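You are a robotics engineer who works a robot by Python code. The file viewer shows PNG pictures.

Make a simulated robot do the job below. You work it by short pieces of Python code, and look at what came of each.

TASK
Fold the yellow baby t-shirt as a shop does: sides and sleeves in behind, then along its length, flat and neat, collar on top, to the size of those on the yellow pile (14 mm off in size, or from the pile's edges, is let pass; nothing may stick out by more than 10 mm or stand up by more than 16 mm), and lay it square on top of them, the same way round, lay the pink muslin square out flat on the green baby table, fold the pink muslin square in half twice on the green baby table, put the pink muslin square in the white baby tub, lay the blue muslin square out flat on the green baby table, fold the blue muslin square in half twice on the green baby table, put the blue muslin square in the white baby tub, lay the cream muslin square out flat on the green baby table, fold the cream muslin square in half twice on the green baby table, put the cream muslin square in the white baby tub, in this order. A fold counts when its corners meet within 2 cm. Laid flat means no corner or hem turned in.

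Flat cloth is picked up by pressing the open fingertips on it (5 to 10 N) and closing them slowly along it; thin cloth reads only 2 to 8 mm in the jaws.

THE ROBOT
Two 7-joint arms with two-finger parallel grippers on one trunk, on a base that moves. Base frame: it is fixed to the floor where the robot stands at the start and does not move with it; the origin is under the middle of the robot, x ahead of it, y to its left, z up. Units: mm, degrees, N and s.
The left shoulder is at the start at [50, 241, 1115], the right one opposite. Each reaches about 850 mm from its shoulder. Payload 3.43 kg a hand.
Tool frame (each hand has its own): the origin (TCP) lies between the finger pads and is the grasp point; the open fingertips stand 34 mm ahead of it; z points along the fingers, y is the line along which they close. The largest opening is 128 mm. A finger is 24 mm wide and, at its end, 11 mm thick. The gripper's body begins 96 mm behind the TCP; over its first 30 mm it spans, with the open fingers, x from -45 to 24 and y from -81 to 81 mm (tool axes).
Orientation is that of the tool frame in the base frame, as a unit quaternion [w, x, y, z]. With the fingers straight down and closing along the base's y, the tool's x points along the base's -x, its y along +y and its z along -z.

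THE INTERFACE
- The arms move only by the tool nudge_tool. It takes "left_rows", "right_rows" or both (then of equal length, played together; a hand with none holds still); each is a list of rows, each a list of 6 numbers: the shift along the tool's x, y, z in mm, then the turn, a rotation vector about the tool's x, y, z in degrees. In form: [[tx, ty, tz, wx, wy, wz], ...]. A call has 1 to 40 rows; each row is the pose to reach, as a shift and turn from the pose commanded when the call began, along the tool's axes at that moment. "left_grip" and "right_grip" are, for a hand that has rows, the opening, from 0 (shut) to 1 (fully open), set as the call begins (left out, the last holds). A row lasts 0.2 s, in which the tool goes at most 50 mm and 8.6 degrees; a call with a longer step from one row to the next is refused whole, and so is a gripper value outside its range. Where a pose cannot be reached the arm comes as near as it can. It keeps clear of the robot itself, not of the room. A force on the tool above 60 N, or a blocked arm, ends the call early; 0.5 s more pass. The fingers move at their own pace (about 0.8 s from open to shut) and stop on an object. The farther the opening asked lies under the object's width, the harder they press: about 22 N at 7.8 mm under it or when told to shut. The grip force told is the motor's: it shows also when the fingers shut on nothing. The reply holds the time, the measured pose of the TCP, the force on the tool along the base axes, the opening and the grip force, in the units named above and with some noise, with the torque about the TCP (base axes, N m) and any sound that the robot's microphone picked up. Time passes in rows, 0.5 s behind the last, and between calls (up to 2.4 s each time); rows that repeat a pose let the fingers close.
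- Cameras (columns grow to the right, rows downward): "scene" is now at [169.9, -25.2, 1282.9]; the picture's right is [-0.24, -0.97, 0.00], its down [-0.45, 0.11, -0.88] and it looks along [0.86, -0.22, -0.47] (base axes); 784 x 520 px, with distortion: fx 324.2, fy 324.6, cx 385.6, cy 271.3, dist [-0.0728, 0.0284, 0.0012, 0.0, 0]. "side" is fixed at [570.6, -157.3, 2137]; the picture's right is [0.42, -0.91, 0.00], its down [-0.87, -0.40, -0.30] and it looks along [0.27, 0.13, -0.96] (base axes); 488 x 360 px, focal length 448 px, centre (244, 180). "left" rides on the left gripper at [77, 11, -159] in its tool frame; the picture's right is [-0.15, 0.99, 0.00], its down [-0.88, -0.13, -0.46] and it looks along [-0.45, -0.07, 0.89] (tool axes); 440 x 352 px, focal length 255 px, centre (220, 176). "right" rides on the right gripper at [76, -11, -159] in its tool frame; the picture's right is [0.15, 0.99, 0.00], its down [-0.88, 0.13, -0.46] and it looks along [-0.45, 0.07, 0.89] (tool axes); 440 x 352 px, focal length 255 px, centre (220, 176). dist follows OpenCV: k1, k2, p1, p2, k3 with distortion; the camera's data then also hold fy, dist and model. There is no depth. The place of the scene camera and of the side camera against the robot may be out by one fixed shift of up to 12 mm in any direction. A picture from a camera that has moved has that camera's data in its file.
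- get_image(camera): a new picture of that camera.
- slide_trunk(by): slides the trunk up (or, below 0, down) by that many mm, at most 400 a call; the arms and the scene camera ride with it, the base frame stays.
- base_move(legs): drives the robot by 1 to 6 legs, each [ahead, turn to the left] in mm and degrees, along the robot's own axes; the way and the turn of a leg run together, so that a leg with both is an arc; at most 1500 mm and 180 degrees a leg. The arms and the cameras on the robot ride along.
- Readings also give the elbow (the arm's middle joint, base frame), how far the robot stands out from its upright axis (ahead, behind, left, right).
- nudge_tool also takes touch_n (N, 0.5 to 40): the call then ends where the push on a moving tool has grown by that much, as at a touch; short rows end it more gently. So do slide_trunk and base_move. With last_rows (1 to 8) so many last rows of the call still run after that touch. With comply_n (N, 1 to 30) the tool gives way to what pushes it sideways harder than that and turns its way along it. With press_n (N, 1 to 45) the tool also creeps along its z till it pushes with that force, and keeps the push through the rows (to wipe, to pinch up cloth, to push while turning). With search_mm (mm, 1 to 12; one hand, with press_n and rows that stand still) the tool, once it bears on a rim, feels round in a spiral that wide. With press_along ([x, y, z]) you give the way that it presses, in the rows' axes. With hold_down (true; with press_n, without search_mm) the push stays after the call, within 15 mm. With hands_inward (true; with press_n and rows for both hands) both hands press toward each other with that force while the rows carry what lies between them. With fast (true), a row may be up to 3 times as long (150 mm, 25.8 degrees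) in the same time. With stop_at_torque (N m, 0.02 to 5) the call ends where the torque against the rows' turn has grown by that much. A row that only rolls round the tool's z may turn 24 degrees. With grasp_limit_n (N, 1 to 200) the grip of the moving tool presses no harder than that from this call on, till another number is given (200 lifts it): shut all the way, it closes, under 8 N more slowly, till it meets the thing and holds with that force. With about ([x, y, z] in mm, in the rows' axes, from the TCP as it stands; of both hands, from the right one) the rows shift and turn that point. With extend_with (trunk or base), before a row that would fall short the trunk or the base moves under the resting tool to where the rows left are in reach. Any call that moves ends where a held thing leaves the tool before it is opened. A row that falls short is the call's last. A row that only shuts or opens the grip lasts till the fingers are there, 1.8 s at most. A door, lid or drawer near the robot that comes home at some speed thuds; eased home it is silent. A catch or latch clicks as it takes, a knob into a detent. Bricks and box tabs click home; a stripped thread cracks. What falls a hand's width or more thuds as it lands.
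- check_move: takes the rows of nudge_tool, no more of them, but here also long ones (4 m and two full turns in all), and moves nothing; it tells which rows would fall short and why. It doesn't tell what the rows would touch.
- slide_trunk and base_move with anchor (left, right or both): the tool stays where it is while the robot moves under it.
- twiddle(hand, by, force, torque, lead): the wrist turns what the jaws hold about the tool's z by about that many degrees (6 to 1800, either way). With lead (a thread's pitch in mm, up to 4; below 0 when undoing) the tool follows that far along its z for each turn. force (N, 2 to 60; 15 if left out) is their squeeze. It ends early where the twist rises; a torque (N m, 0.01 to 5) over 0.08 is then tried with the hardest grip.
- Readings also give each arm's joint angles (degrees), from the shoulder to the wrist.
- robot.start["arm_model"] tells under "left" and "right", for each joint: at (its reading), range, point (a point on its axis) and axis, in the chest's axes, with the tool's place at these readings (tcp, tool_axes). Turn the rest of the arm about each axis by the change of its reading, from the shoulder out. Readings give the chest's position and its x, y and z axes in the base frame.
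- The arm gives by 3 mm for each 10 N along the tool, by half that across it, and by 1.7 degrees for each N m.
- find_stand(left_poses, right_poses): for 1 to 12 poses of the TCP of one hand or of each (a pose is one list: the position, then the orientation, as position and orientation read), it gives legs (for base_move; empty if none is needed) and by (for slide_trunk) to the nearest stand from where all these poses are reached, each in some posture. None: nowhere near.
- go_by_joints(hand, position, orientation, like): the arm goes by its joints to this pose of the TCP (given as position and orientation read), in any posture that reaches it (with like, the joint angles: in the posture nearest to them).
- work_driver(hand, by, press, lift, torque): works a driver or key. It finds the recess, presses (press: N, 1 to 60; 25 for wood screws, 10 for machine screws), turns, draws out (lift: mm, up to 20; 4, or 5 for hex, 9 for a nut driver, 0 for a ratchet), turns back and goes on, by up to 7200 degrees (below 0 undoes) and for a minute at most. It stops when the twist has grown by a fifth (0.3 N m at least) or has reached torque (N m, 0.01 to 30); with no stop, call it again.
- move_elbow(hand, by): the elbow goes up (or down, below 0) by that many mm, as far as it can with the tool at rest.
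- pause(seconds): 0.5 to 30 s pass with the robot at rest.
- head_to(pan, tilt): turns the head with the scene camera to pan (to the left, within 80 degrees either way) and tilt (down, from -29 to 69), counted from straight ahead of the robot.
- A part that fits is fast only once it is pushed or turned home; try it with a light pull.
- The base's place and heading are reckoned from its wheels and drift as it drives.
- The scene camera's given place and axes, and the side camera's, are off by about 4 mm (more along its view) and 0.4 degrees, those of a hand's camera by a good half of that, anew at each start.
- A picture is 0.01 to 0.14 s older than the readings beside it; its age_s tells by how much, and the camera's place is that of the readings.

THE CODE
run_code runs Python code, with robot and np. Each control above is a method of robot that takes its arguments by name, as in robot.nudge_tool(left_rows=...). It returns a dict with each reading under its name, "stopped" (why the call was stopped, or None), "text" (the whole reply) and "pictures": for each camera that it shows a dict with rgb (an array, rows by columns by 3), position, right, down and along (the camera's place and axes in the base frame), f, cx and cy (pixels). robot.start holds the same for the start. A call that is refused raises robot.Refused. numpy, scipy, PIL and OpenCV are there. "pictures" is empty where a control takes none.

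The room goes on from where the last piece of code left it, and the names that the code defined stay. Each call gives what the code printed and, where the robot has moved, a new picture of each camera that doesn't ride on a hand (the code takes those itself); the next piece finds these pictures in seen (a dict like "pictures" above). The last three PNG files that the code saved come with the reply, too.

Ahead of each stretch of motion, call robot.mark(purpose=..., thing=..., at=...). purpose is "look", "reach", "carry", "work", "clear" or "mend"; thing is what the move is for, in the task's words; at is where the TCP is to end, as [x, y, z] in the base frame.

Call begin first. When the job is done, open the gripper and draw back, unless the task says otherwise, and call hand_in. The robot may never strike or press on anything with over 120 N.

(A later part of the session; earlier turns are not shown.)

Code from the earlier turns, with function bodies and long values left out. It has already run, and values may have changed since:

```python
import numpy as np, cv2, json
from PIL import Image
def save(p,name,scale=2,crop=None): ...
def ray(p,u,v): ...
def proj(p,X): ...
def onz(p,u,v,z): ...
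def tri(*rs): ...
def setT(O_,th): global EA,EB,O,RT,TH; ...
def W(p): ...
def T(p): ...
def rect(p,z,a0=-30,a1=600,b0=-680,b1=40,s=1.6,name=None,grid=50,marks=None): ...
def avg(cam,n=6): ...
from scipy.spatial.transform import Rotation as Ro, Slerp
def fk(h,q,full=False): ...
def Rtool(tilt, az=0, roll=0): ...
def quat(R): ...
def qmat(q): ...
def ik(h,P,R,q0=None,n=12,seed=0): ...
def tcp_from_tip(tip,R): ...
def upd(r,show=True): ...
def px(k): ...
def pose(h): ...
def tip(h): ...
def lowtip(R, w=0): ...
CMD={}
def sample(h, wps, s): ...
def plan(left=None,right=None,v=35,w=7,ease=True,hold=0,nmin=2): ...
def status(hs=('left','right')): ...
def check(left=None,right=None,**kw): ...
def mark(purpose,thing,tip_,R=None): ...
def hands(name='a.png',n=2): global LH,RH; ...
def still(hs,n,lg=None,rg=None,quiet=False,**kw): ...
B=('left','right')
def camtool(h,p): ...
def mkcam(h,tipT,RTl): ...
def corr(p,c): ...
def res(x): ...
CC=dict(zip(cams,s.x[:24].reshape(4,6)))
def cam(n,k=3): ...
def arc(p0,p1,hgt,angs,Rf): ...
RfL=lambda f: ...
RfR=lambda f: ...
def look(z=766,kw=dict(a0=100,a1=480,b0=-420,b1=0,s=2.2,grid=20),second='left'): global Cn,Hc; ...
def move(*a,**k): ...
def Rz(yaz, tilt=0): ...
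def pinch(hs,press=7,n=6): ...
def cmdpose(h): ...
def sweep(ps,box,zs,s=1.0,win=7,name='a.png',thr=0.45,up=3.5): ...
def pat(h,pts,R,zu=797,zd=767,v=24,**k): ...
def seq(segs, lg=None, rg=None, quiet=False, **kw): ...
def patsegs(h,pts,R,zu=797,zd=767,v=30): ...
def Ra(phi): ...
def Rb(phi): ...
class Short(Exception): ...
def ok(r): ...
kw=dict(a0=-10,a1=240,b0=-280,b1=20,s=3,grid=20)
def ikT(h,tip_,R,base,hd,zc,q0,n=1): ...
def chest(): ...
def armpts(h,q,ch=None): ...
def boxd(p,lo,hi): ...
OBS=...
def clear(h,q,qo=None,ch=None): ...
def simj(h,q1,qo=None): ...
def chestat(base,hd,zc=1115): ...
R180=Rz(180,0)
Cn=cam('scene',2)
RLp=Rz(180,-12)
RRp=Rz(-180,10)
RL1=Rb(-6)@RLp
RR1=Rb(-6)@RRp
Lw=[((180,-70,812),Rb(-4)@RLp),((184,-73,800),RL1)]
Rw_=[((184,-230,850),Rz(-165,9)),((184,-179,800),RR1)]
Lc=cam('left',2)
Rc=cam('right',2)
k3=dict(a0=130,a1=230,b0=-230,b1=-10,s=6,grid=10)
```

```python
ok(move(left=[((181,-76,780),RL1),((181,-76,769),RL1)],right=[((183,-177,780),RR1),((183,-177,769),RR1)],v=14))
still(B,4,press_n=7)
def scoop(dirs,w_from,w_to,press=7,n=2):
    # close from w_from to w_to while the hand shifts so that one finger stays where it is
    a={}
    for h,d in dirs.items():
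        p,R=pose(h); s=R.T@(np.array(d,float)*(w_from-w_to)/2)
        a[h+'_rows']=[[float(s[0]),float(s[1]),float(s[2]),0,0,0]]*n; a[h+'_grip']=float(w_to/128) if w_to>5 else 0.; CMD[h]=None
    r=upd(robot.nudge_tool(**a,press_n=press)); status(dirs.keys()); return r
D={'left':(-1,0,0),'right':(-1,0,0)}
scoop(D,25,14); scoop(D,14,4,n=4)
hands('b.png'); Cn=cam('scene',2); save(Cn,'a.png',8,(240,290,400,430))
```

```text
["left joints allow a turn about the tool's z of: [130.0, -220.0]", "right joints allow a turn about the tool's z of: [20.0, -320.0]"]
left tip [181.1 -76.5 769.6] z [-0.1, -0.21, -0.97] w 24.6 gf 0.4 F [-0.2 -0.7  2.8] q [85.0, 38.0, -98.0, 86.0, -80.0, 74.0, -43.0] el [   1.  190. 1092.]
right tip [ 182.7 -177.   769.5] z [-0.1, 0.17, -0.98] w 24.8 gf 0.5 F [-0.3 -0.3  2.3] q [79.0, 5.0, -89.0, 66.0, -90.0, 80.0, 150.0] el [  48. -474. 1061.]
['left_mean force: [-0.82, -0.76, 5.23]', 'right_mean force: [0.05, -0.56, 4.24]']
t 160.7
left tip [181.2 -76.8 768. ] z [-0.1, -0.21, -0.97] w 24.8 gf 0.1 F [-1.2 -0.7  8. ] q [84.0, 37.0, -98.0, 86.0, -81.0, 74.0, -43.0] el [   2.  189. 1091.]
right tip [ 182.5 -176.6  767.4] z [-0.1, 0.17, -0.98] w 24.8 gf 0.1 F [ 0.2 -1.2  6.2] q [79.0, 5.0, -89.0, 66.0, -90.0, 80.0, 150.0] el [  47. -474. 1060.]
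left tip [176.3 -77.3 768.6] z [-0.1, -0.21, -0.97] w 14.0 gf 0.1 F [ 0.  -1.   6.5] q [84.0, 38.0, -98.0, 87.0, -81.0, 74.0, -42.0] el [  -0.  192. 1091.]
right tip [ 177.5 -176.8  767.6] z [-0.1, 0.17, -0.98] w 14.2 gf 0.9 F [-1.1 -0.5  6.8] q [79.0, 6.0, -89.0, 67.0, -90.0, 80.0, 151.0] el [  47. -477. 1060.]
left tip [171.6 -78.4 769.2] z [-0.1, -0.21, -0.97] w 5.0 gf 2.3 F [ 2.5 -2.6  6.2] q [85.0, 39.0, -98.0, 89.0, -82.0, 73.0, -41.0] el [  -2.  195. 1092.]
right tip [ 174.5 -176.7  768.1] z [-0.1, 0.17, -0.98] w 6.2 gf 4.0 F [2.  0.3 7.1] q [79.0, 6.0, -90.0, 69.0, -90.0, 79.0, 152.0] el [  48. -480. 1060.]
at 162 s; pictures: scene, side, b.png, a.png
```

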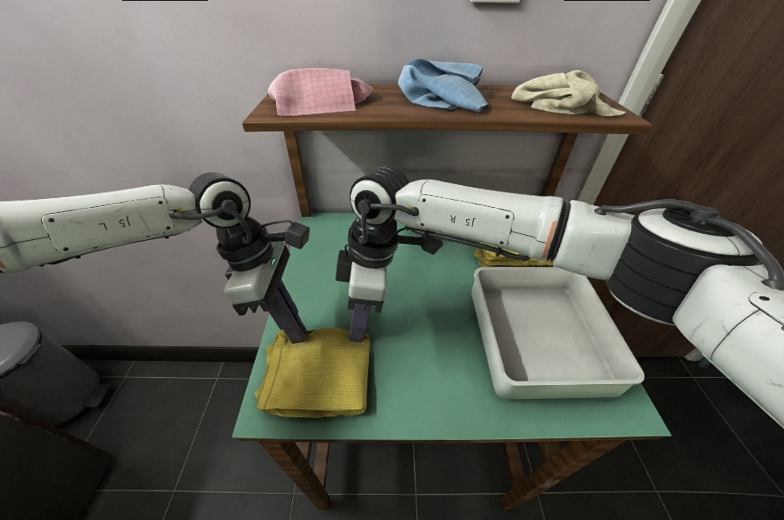

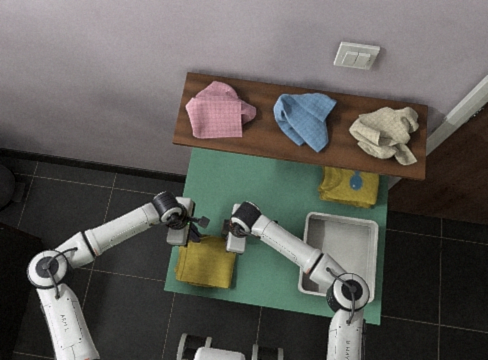

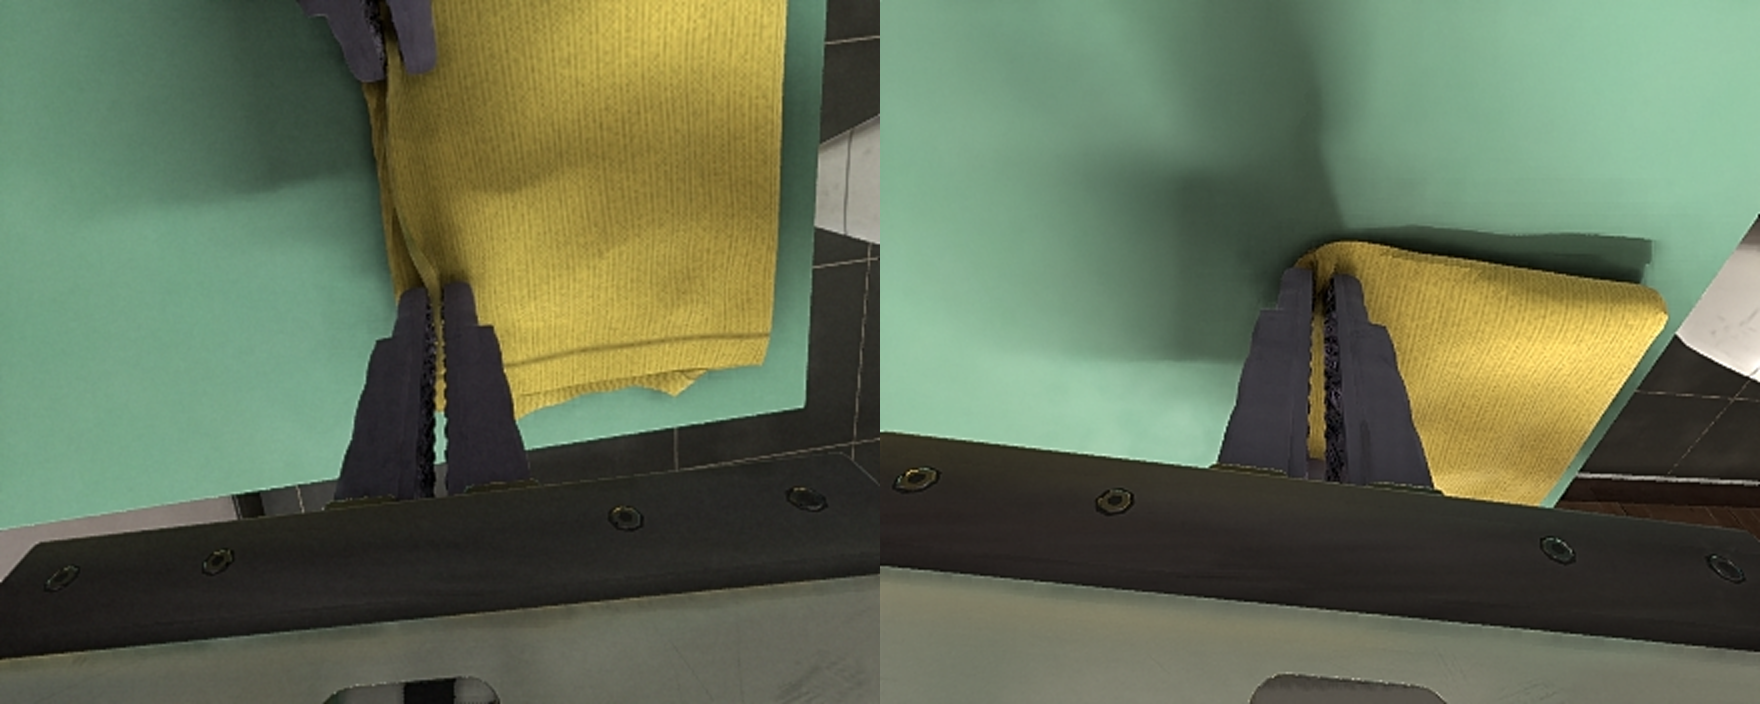

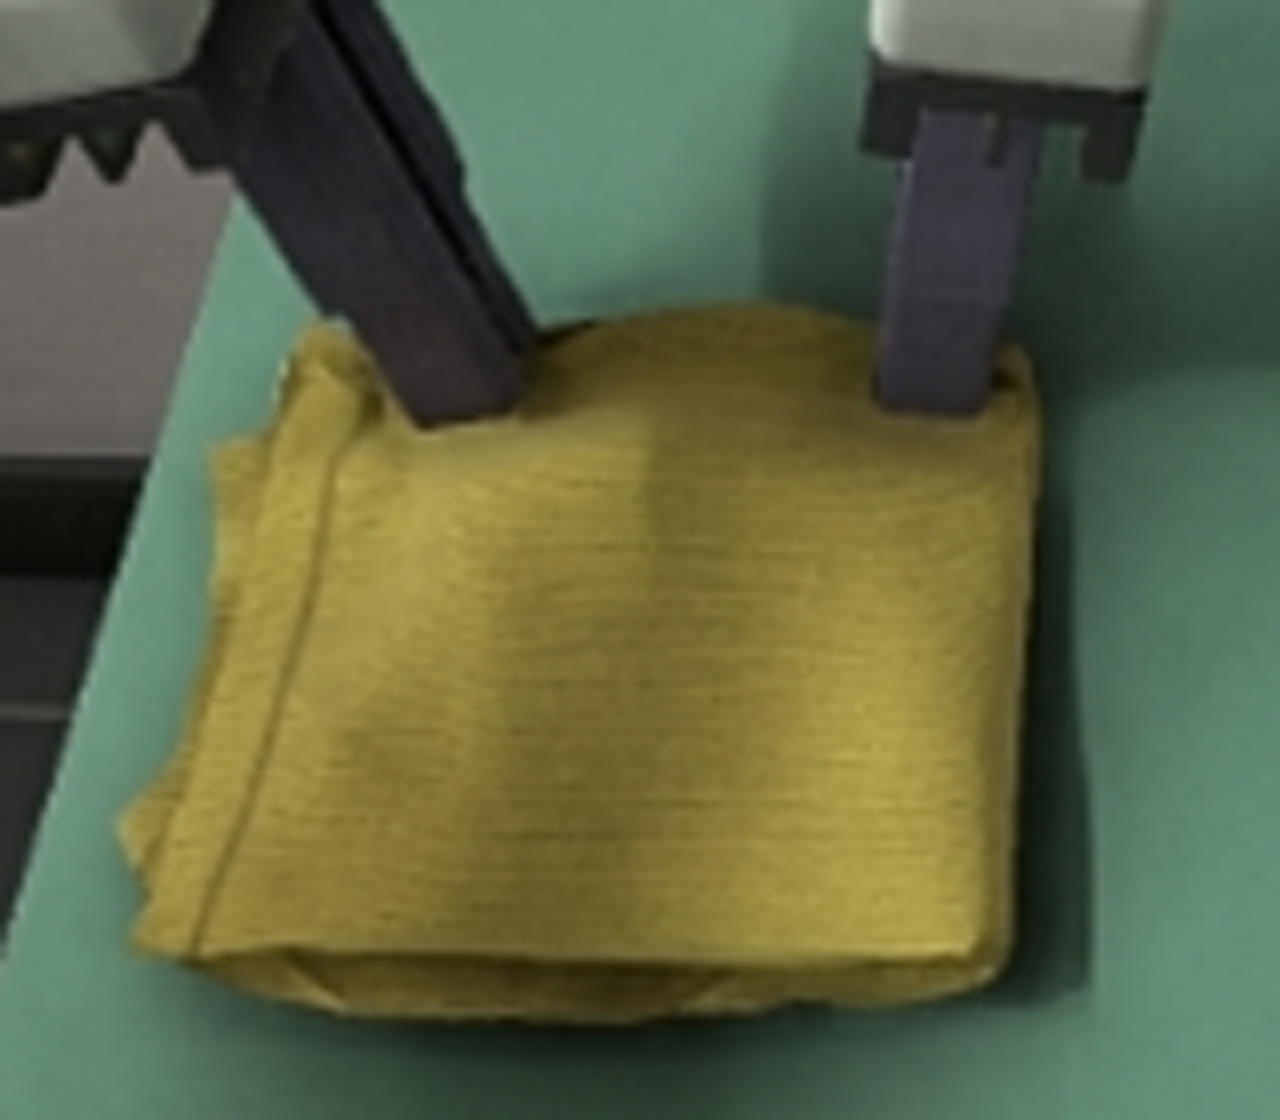

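```python
still(B,3,lg=0,rg=0,press_n=7)
pl,pr=tip('left'),tip('right')
mark('carry','yellow baby t-shirt',(356,-586,815),Rb(45)@RRp)
ok(move(left=[(pl+[-2,0,10],RL1),(pl+[-8,0,32],Rb(-2)@RLp)],right=[(pr+[-2,0,10],RR1),(pr+[-8,0,32],Rb(-2)@RRp)],v=12))
hands('b.png'); Cn=cam('scene',2); save(Cn,'a.png',8,(240,290,400,430)); save(LH,'c.png',5,(130,0,330,220))
```

```text
['left_mean force: [3.06, -1.69, 6.91]', 'right_mean force: [1.91, 0.88, 6.93]']
t 163.1
left tip [171.7 -78.4 768.9] z [-0.1, -0.21, -0.97] w 5.0 gf 2.6 F [ 2.4 -2.4  7.3] q [84.0, 39.0, -98.0, 89.0, -82.0, 73.0, -41.0] el [  -2.  195. 1091.]
right tip [ 174.4 -176.8  768.1] z [-0.1, 0.17, -0.98] w 6.2 gf 4.0 F [2.1 0.4 7. ] q [79.0, 6.0, -90.0, 69.0, -90.0, 79.0, 152.0] el [  48. -480. 1060.]
["left joints allow a turn about the tool's z of: [130.0, -210.0]", "right joints allow a turn about the tool's z of: [10.0, -330.0]"]
left tip [162.5 -78.  799.3] z [-0.05, -0.21, -0.98] w 2.6 gf 21.6 F [0.8 0.3 0.2] q [88.0, 42.0, -97.0, 97.0, -83.0, 74.0, -37.0] el [ -13.  210. 1106.]
right tip [ 164.1 -176.   799.3] z [-0.04, 0.17, -0.98] w 3.2 gf 21.7 F [-0.1  0.7  0.7] q [82.0, 9.0, -89.0, 78.0, -92.0, 80.0, 158.0] el [  49. -495. 1077.]
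at 165 s; pictures: scene, side, b.png, a.png, c.png
```

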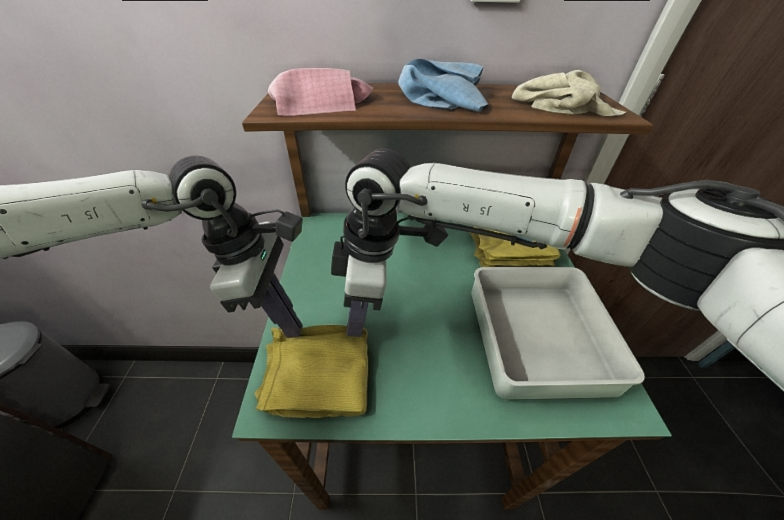

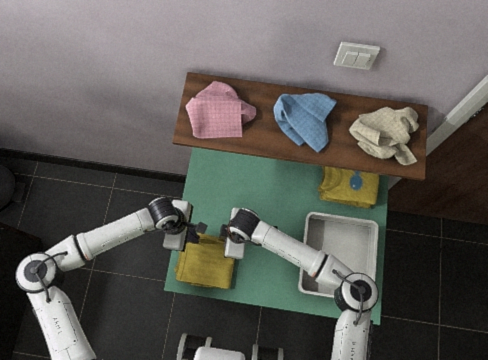

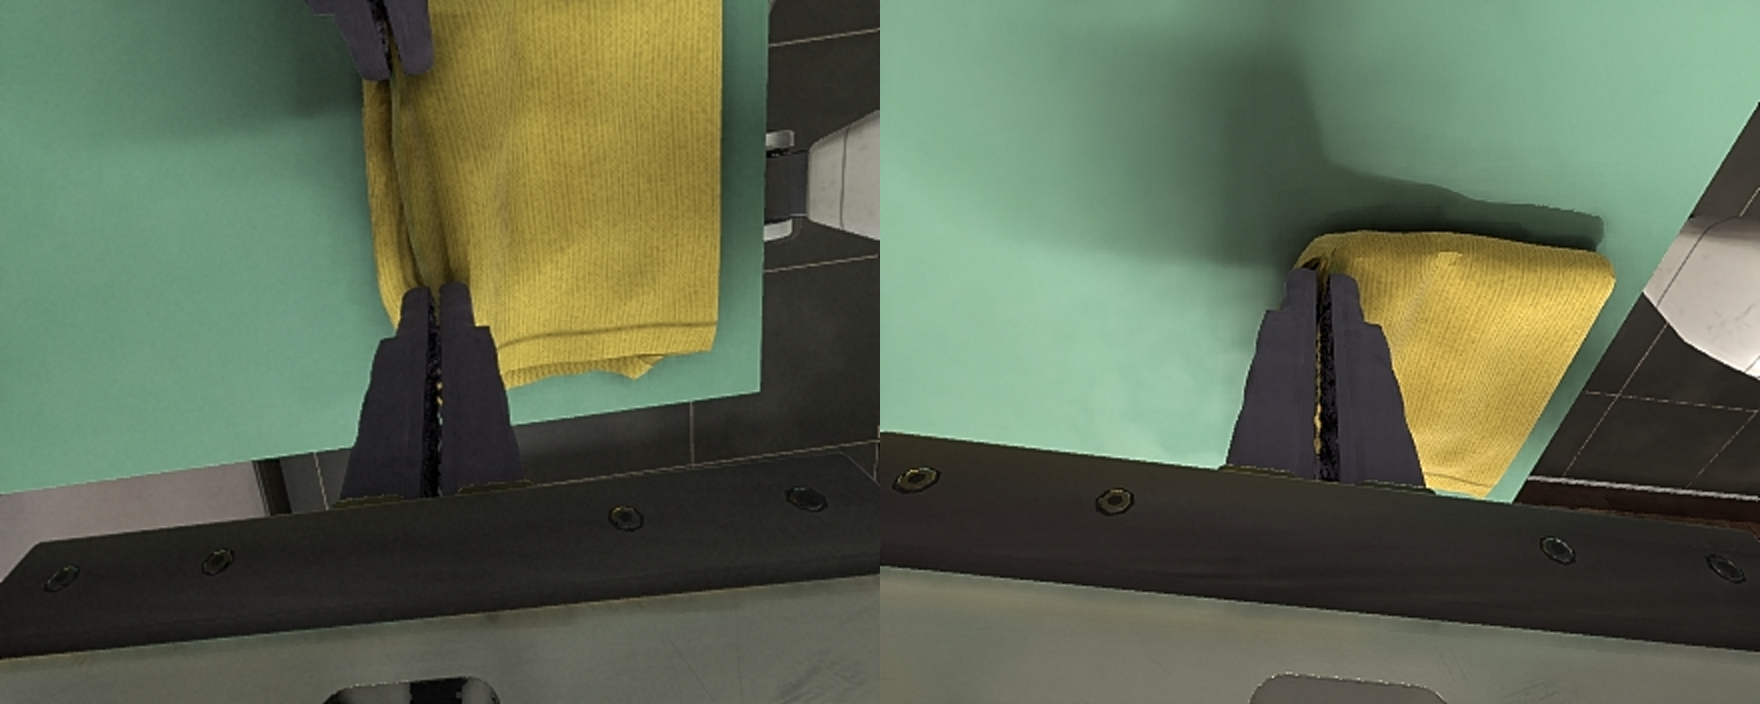

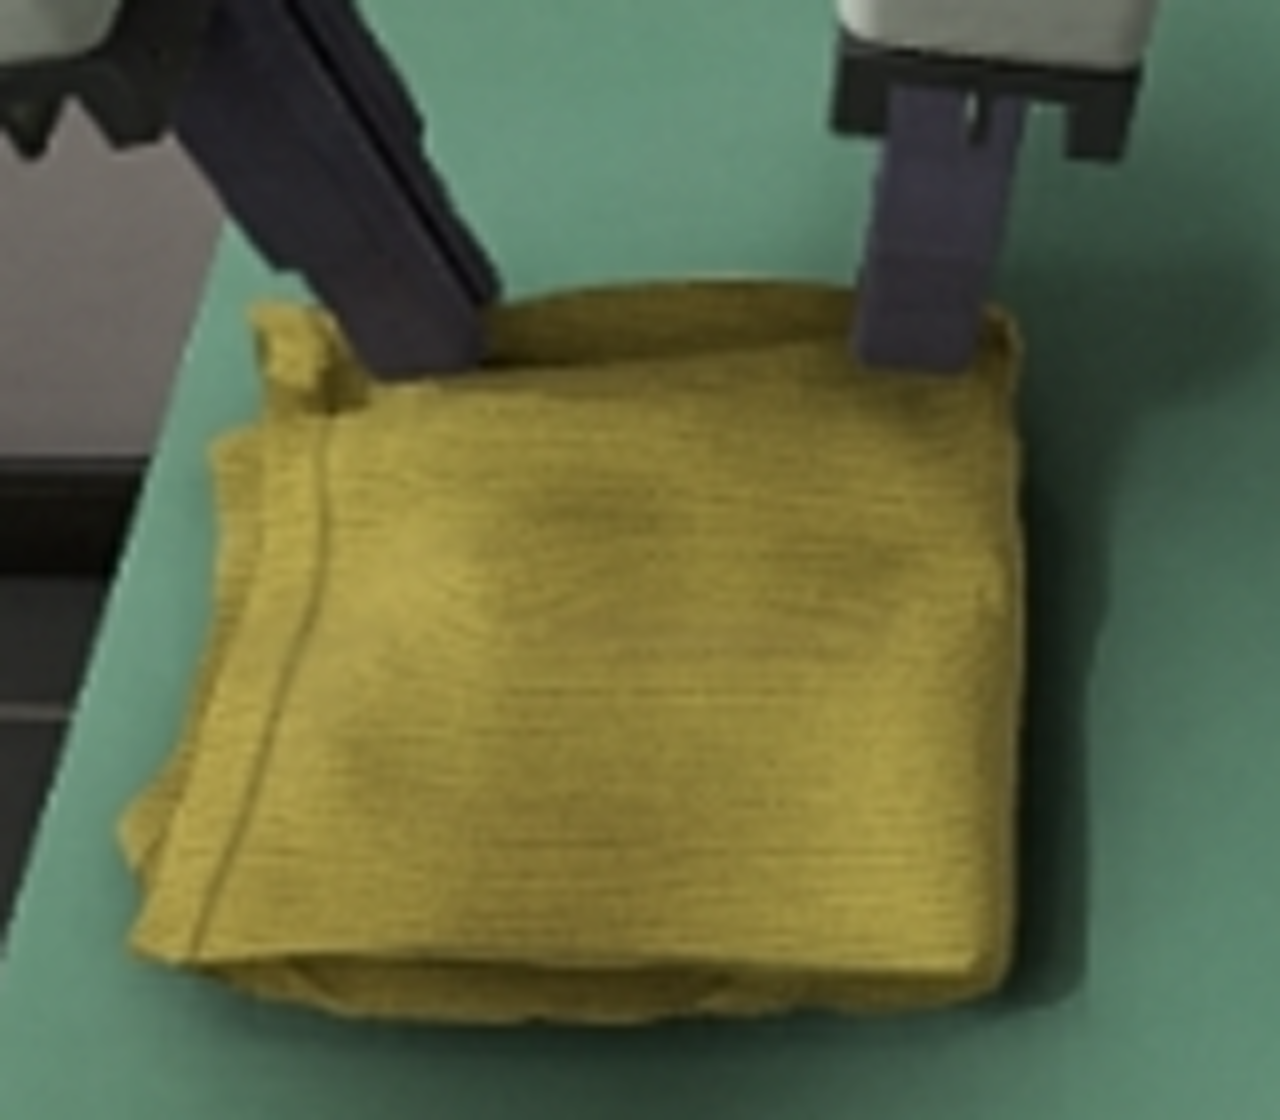

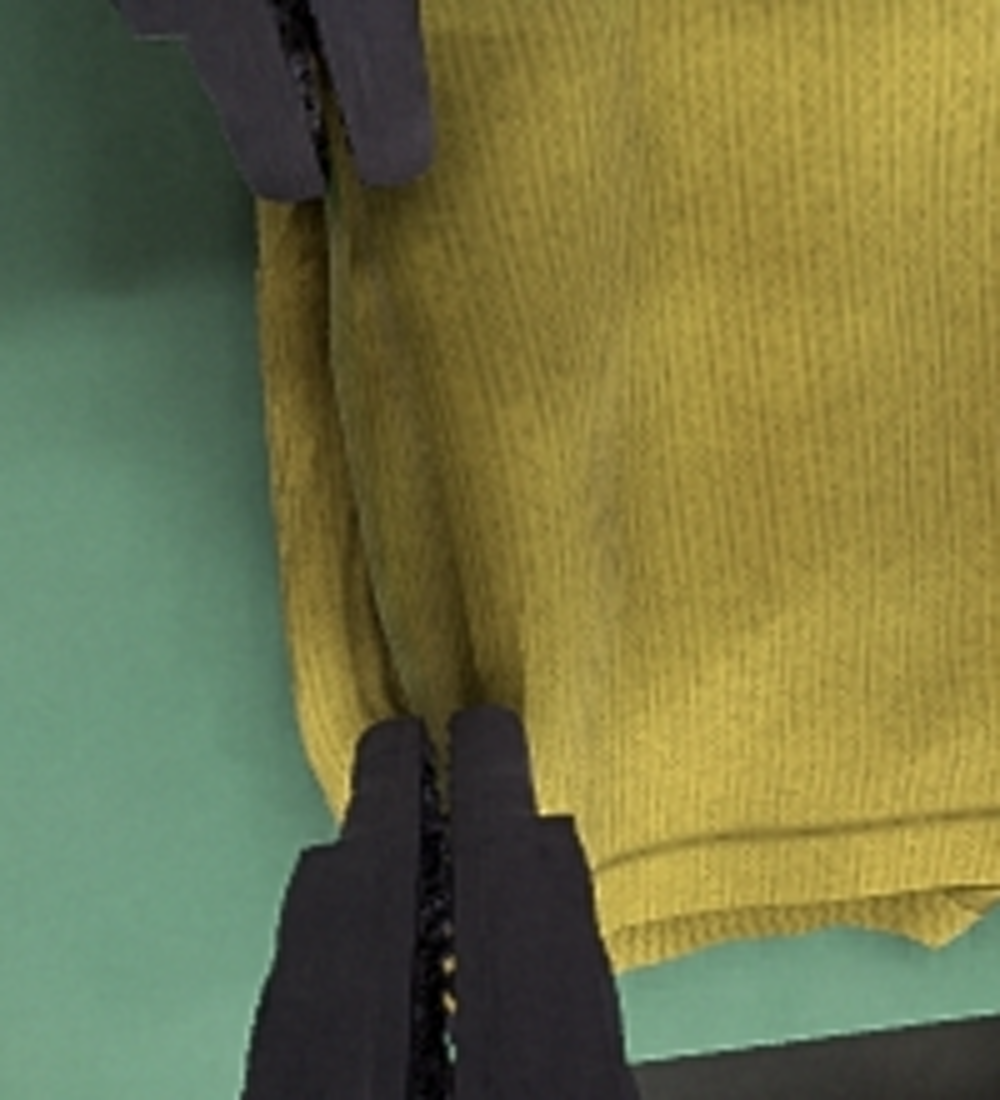

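```python
mark('mend','yellow baby t-shirt',(186,-80,765),RL1)
ok(move(left=[(pl+[2,0,5],RL1)],right=[(pr+[2,0,5],RR1)],v=12,quiet=True))
still(B,2,lg=16,rg=16,quiet=True)
RL2=Rb(-12)@Rz(180,-1); RR2=Rb(-8)@Rz(-180,18)
Lw=[(pl+[14,0,6],RL1),(pl+[16,0,26],RL1),((188,-78,797),RL2)]; Rw_=[(pr+[14,0,6],RR1),(pr+[16,-4,28],RR1),((190,-205,805),RR2)]
check(left=Lw,right=Rw_,v=20)
ok(move(left=Lw,right=Rw_,v=20))
Lc=cam('left',2); Rc=cam('right',2)
Image.fromarray(np.vstack([rect(p,770,**k3) for p in (Lc,Rc)])).save('a.png'); hands('b.png')
```

```text
["left joints allow a turn about the tool's z of: [130.0, -230.0]", "right joints allow a turn about the tool's z of: [20.0, -320.0]"]
['left_mean force: [-0.35, -1.1, 1.45]', 'right_mean force: [-1.41, -0.01, 1.94]']
6 rows: every row is in reach
["left joints allow a turn about the tool's z of: [130.0, -230.0]", "right joints allow a turn about the tool's z of: [20.0, -310.0]"]
left tip [188.2 -77.8 797.5] z [-0.2, -0.01, -0.98] w 15.6 gf 0.0 F [ 0.1 -1.8 -0.1] q [89.0, 26.0, -99.0, 75.0, -79.0, 88.0, -42.0] el [  31.  136. 1110.]
right tip [ 190.7 -205.8  805.1] z [-0.13, 0.31, -0.94] w 16.2 gf 0.0 F [0.  0.  0.8] q [79.0, 15.0, -84.0, 72.0, -85.0, 79.0, 146.0] el [  42. -528. 1063.]
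at 169 s; pictures: scene, side, a.png, b.png
```

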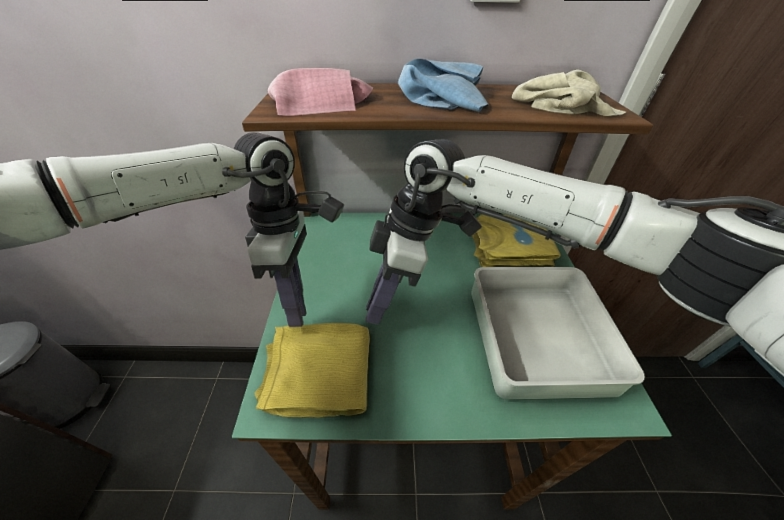

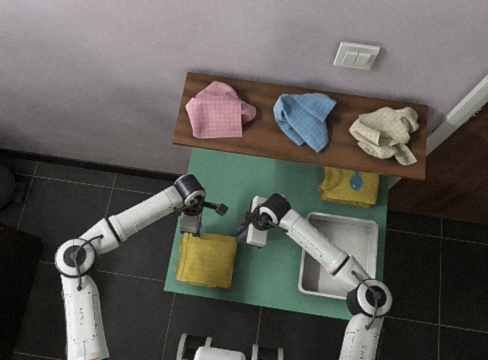

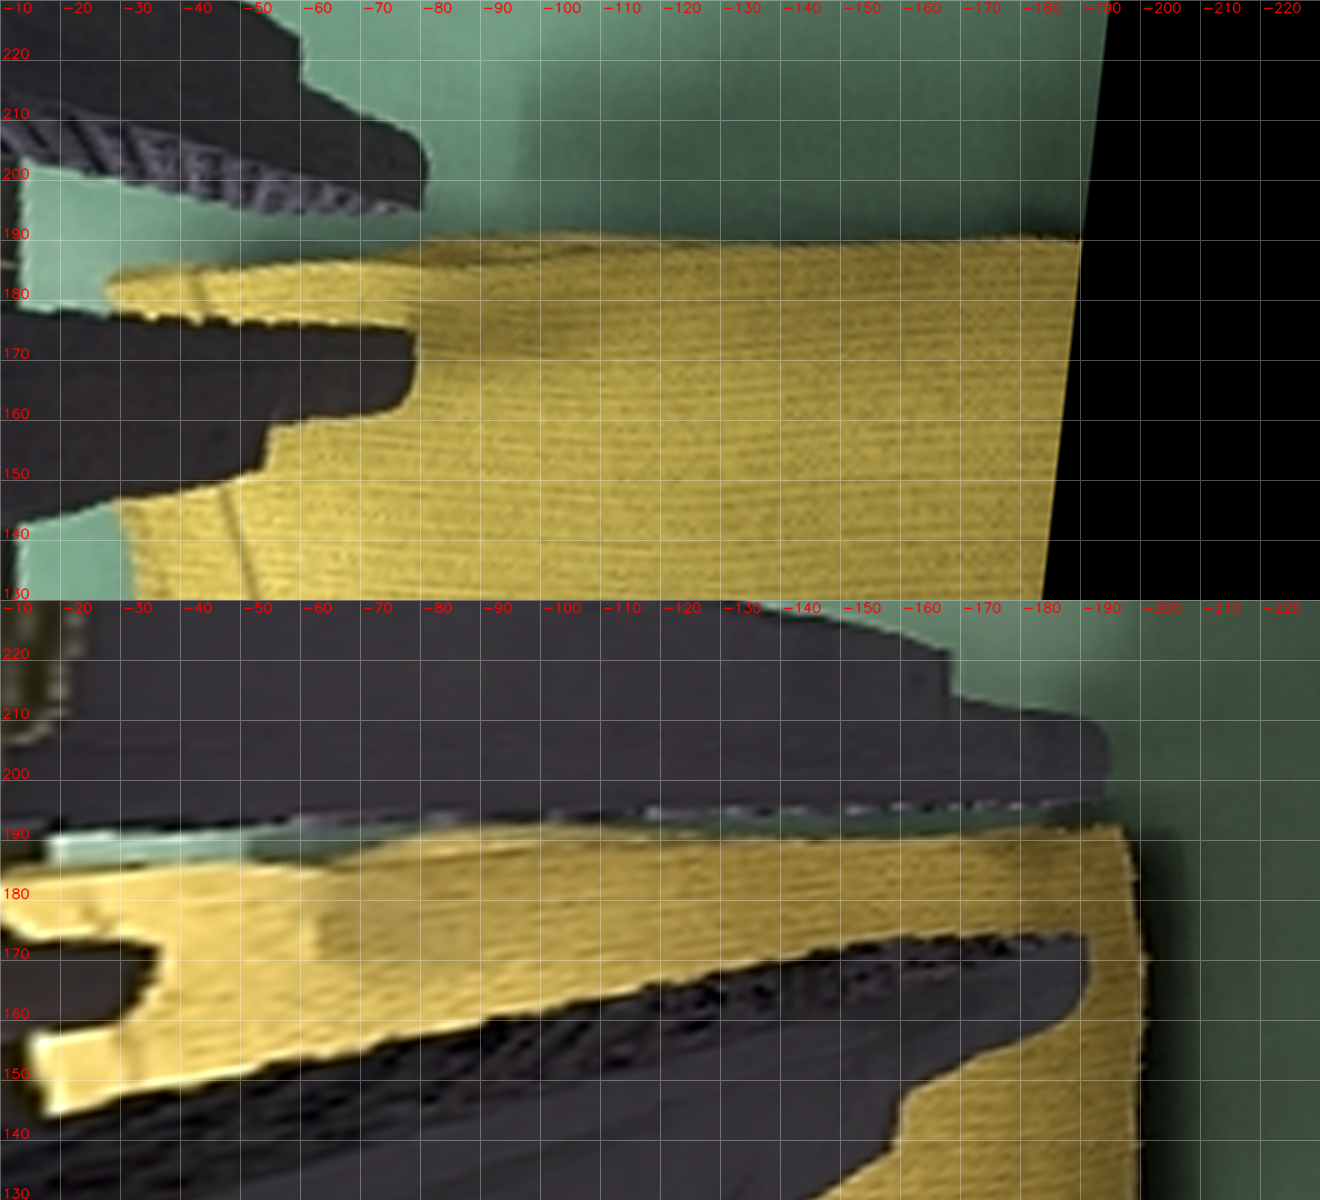

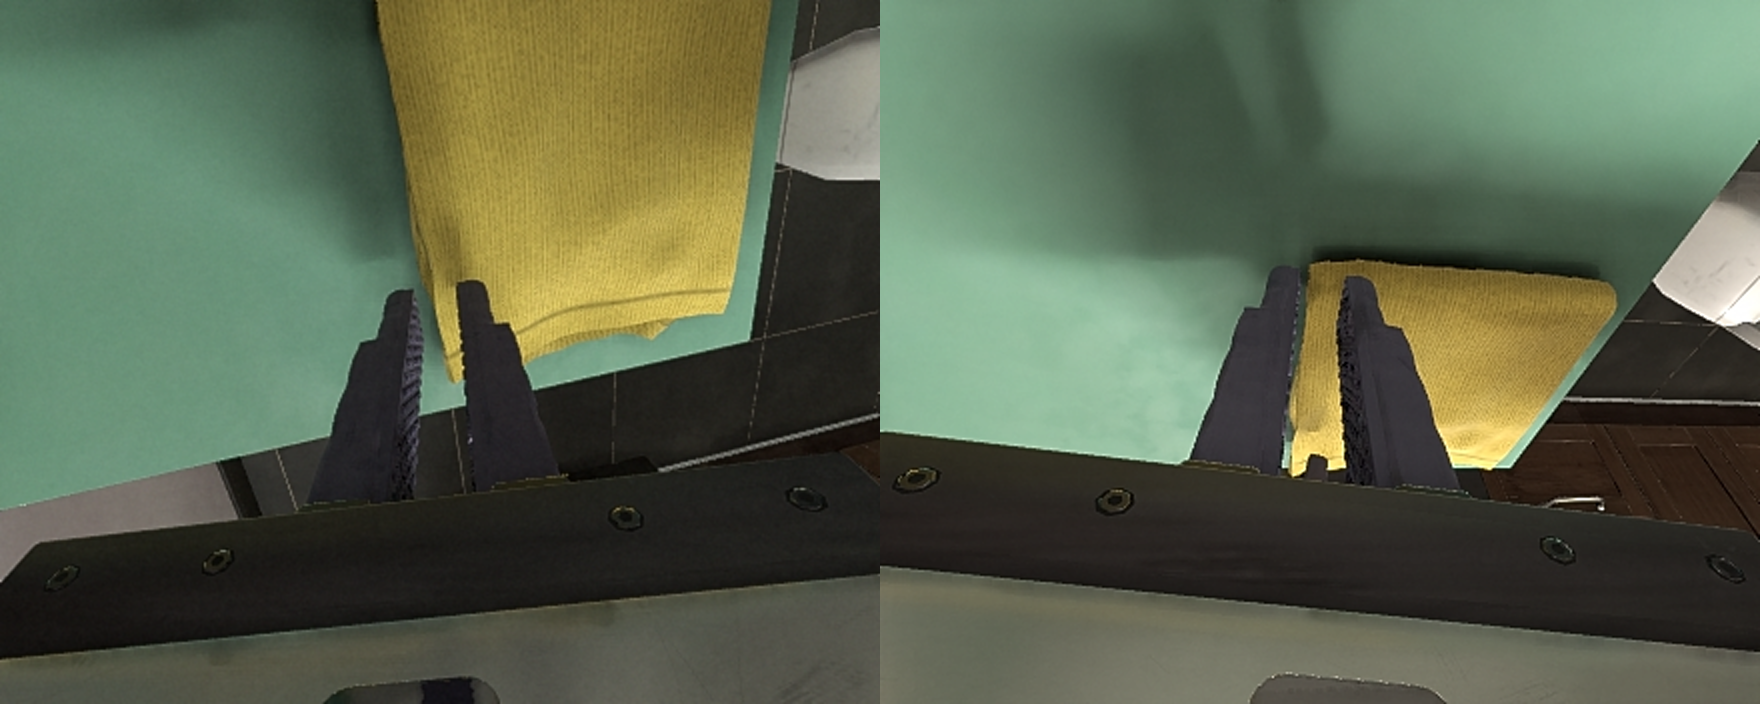

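```python
import inspect
print(OBS)
status()
Cn=cam('scene',2); save(Cn,'s.png',2)
hands('h.png')
Sd=cam('side',2)
kw=dict(a0=0,a1=260,b0=-260,b1=10,s=2.2,grid=20)
Image.fromarray(np.hstack([rect(Cn,770,**kw),rect(corr(LH,CC['left']),770,**kw),rect(corr(RH,CC['right']),770,**kw)])).save('a.png')
```

```text
{'shelf': ((350, -648, 1048), (560, -6, 1072)), 'musl': ((375, -640, 1070), (560, -20, 1135)), 'tub': ((52, -620, 762), (290, -392, 827)), 'table': ((0, -648, 700), (560, -6, 762)), 'wall': ((555, -3000, 0), (900, 3000, 3000))}
left tip [188.2 -77.8 797.5] z [-0.2, -0.01, -0.98] w 15.6 gf 0.0 F [ 0.1 -1.8 -0.1] q [89.0, 26.0, -99.0, 75.0, -79.0, 88.0, -42.0] el [  31.  136. 1110.]
right tip [ 190.7 -205.8  805.1] z [-0.13, 0.31, -0.94] w 16.2 gf 0.0 F [0.  0.  0.8] q [79.0, 15.0, -84.0, 72.0, -85.0, 79.0, 146.0] el [  42. -528. 1063.]
at 169 s; pictures: s.png, h.png, a.png
```

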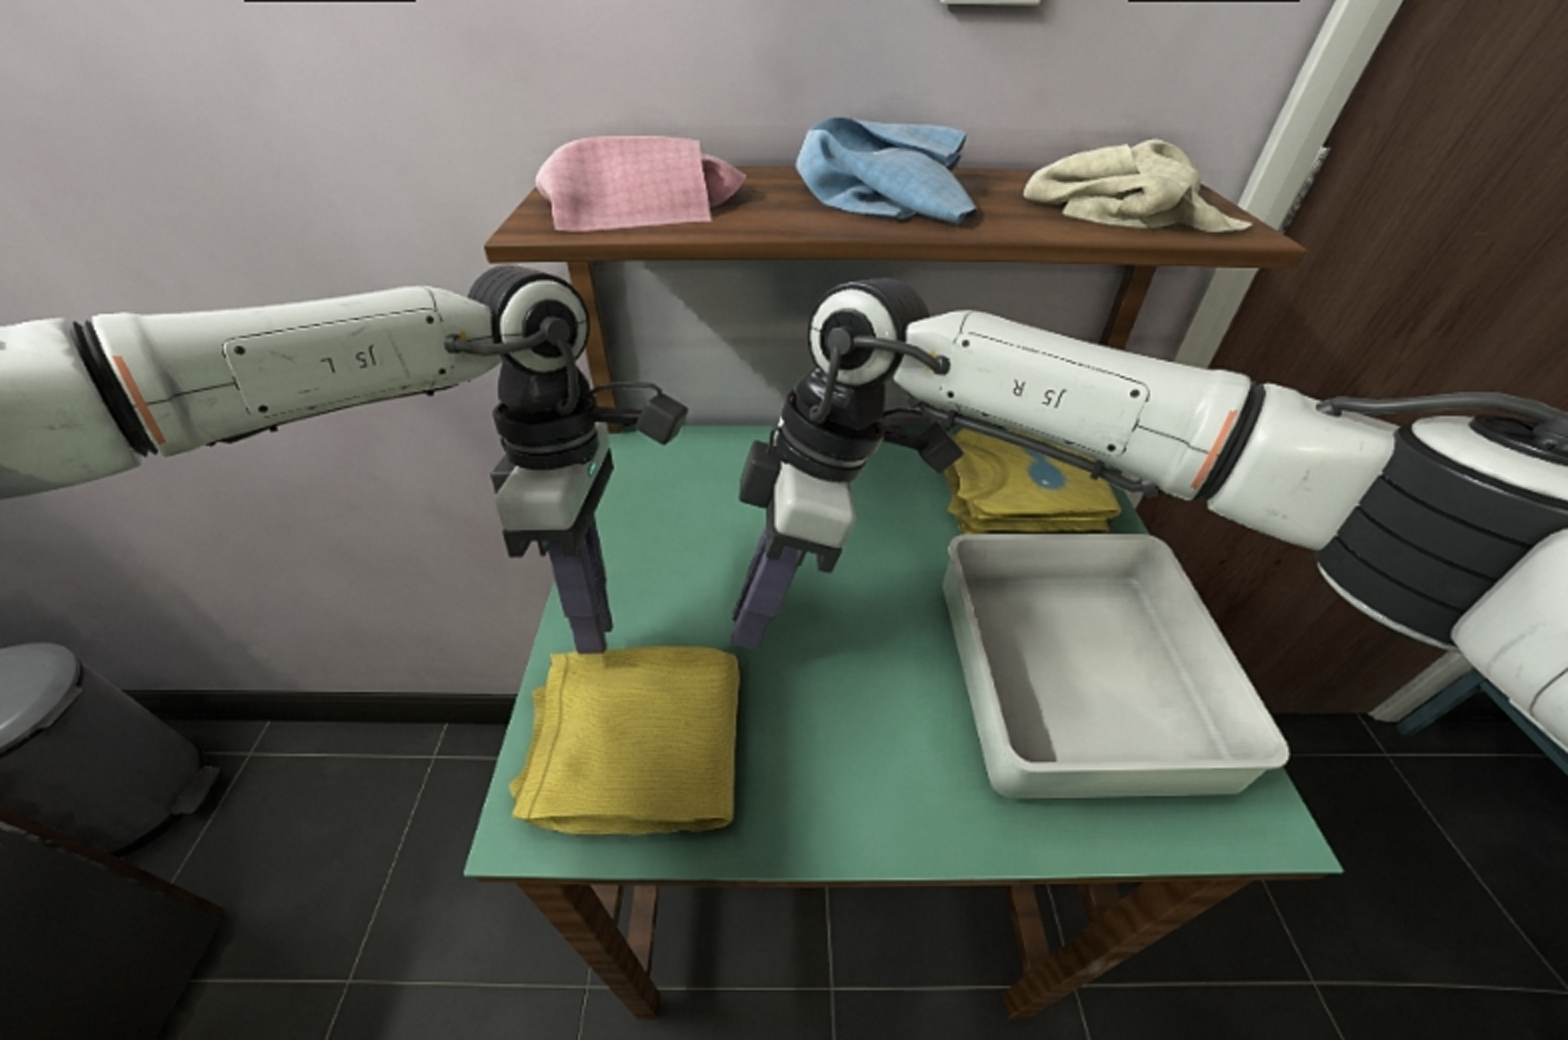

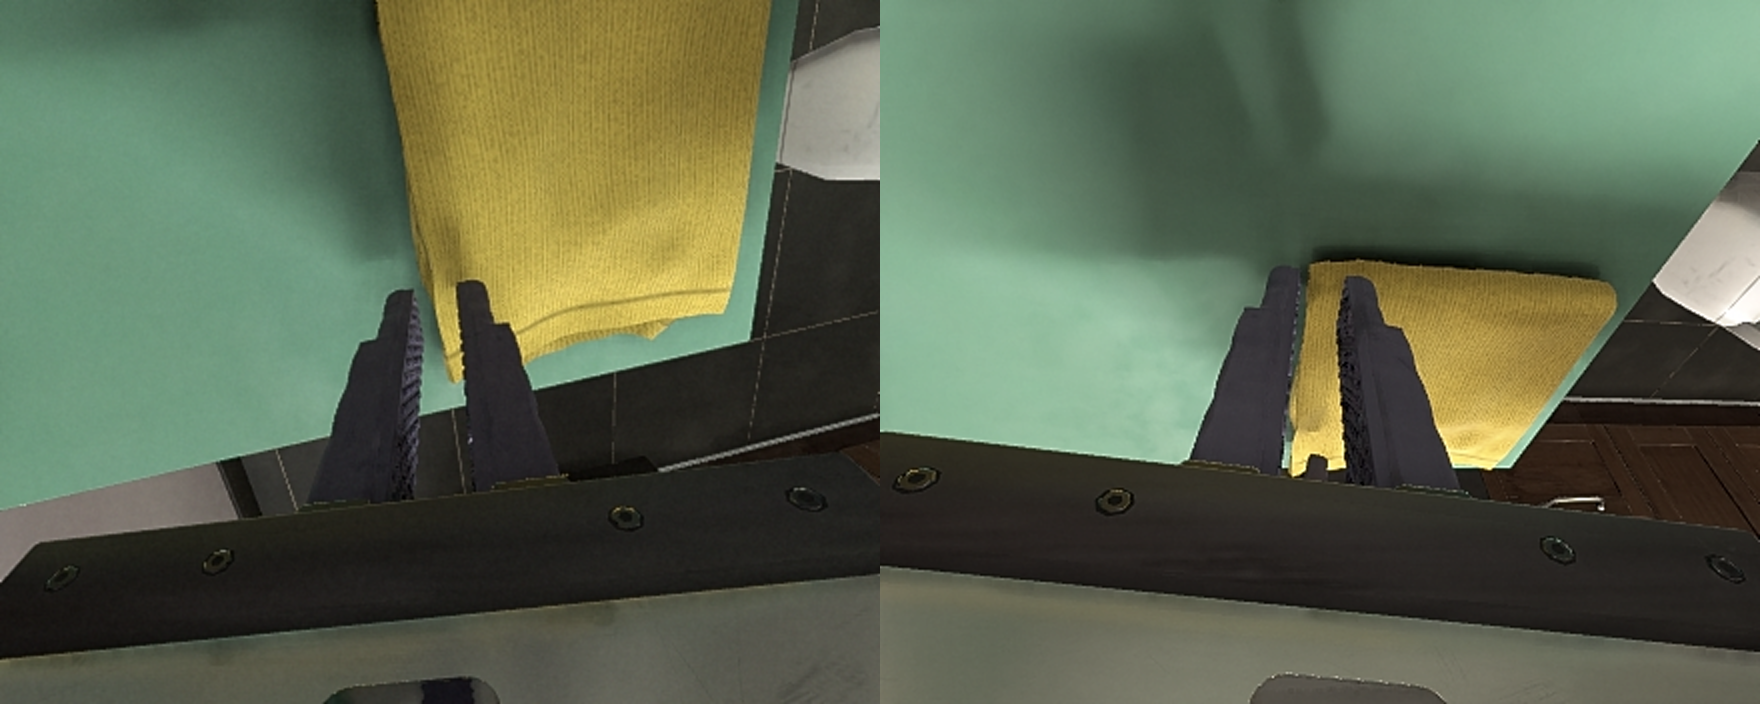

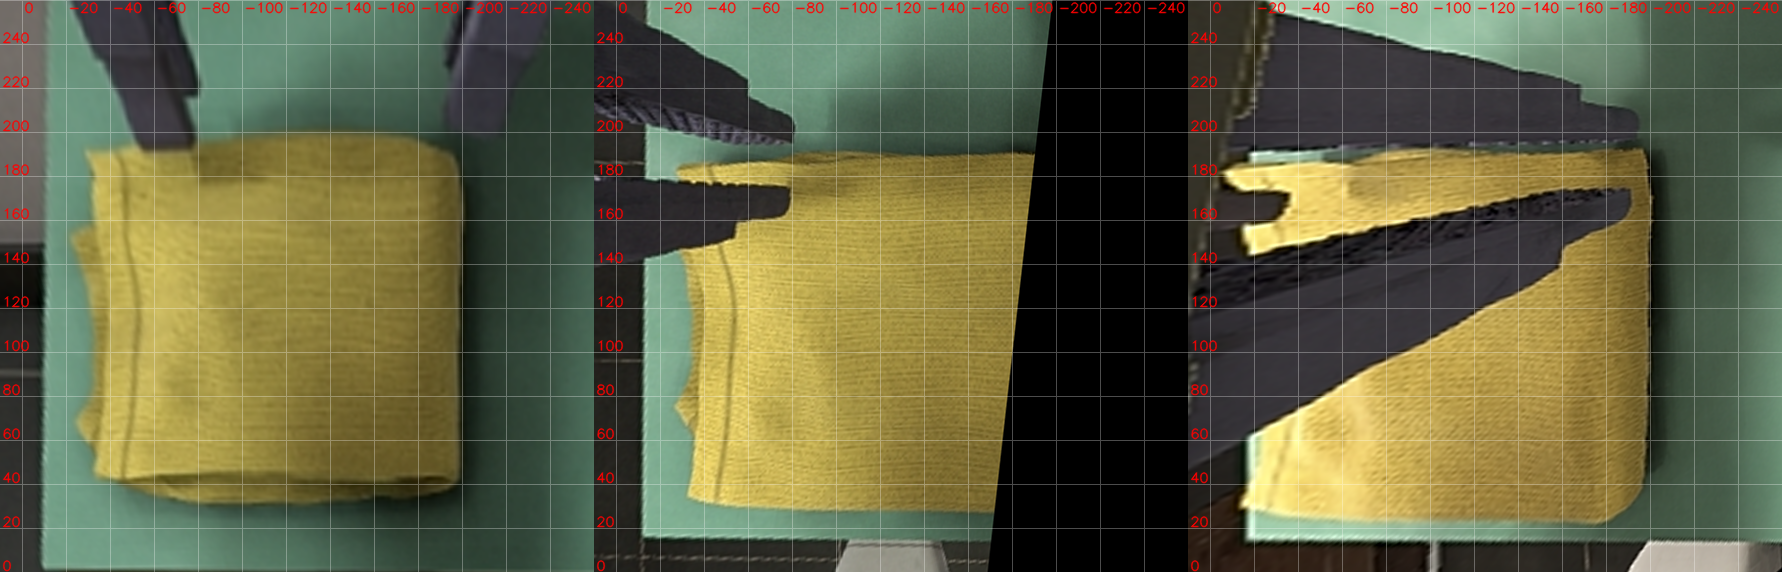

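```python
RL3=Rb(-11)@Rz(180,0)
mark('mend','yellow baby t-shirt',(181,-78,768),RL3)
r=ok(move(left=[((182,-78,790),RL3),((181,-78,771),RL3)],lg=30,v=14))
r=still(['left'],4,press_n=7)
hands('h.png')
```

```text
["left joints allow a turn about the tool's z of: [130.0, -210.0]"]
left tip [180.9 -77.1 771.1] z [-0.19, 0.0, -0.98] w 29.6 gf 0.0 F [ 0.3 -1.5  1.1] q [87.0, 26.0, -100.0, 76.0, -82.0, 85.0, -40.0] el [  30.  137. 1099.]
['left_mean force: [0.56, -0.66, 1.59]', 'right_mean force: [-0.08, 0.06, 0.88]']
t 170.8
left tip [180.2 -77.7 766.6] z [-0.19, -0.0, -0.98] w 29.6 gf 0.1 F [ 1.7 -0.2  2.8] q [86.0, 26.0, -100.0, 76.0, -82.0, 85.0, -40.0] el [  30.  137. 1096.]
at 171 s; pictures: scene, side, h.png
```

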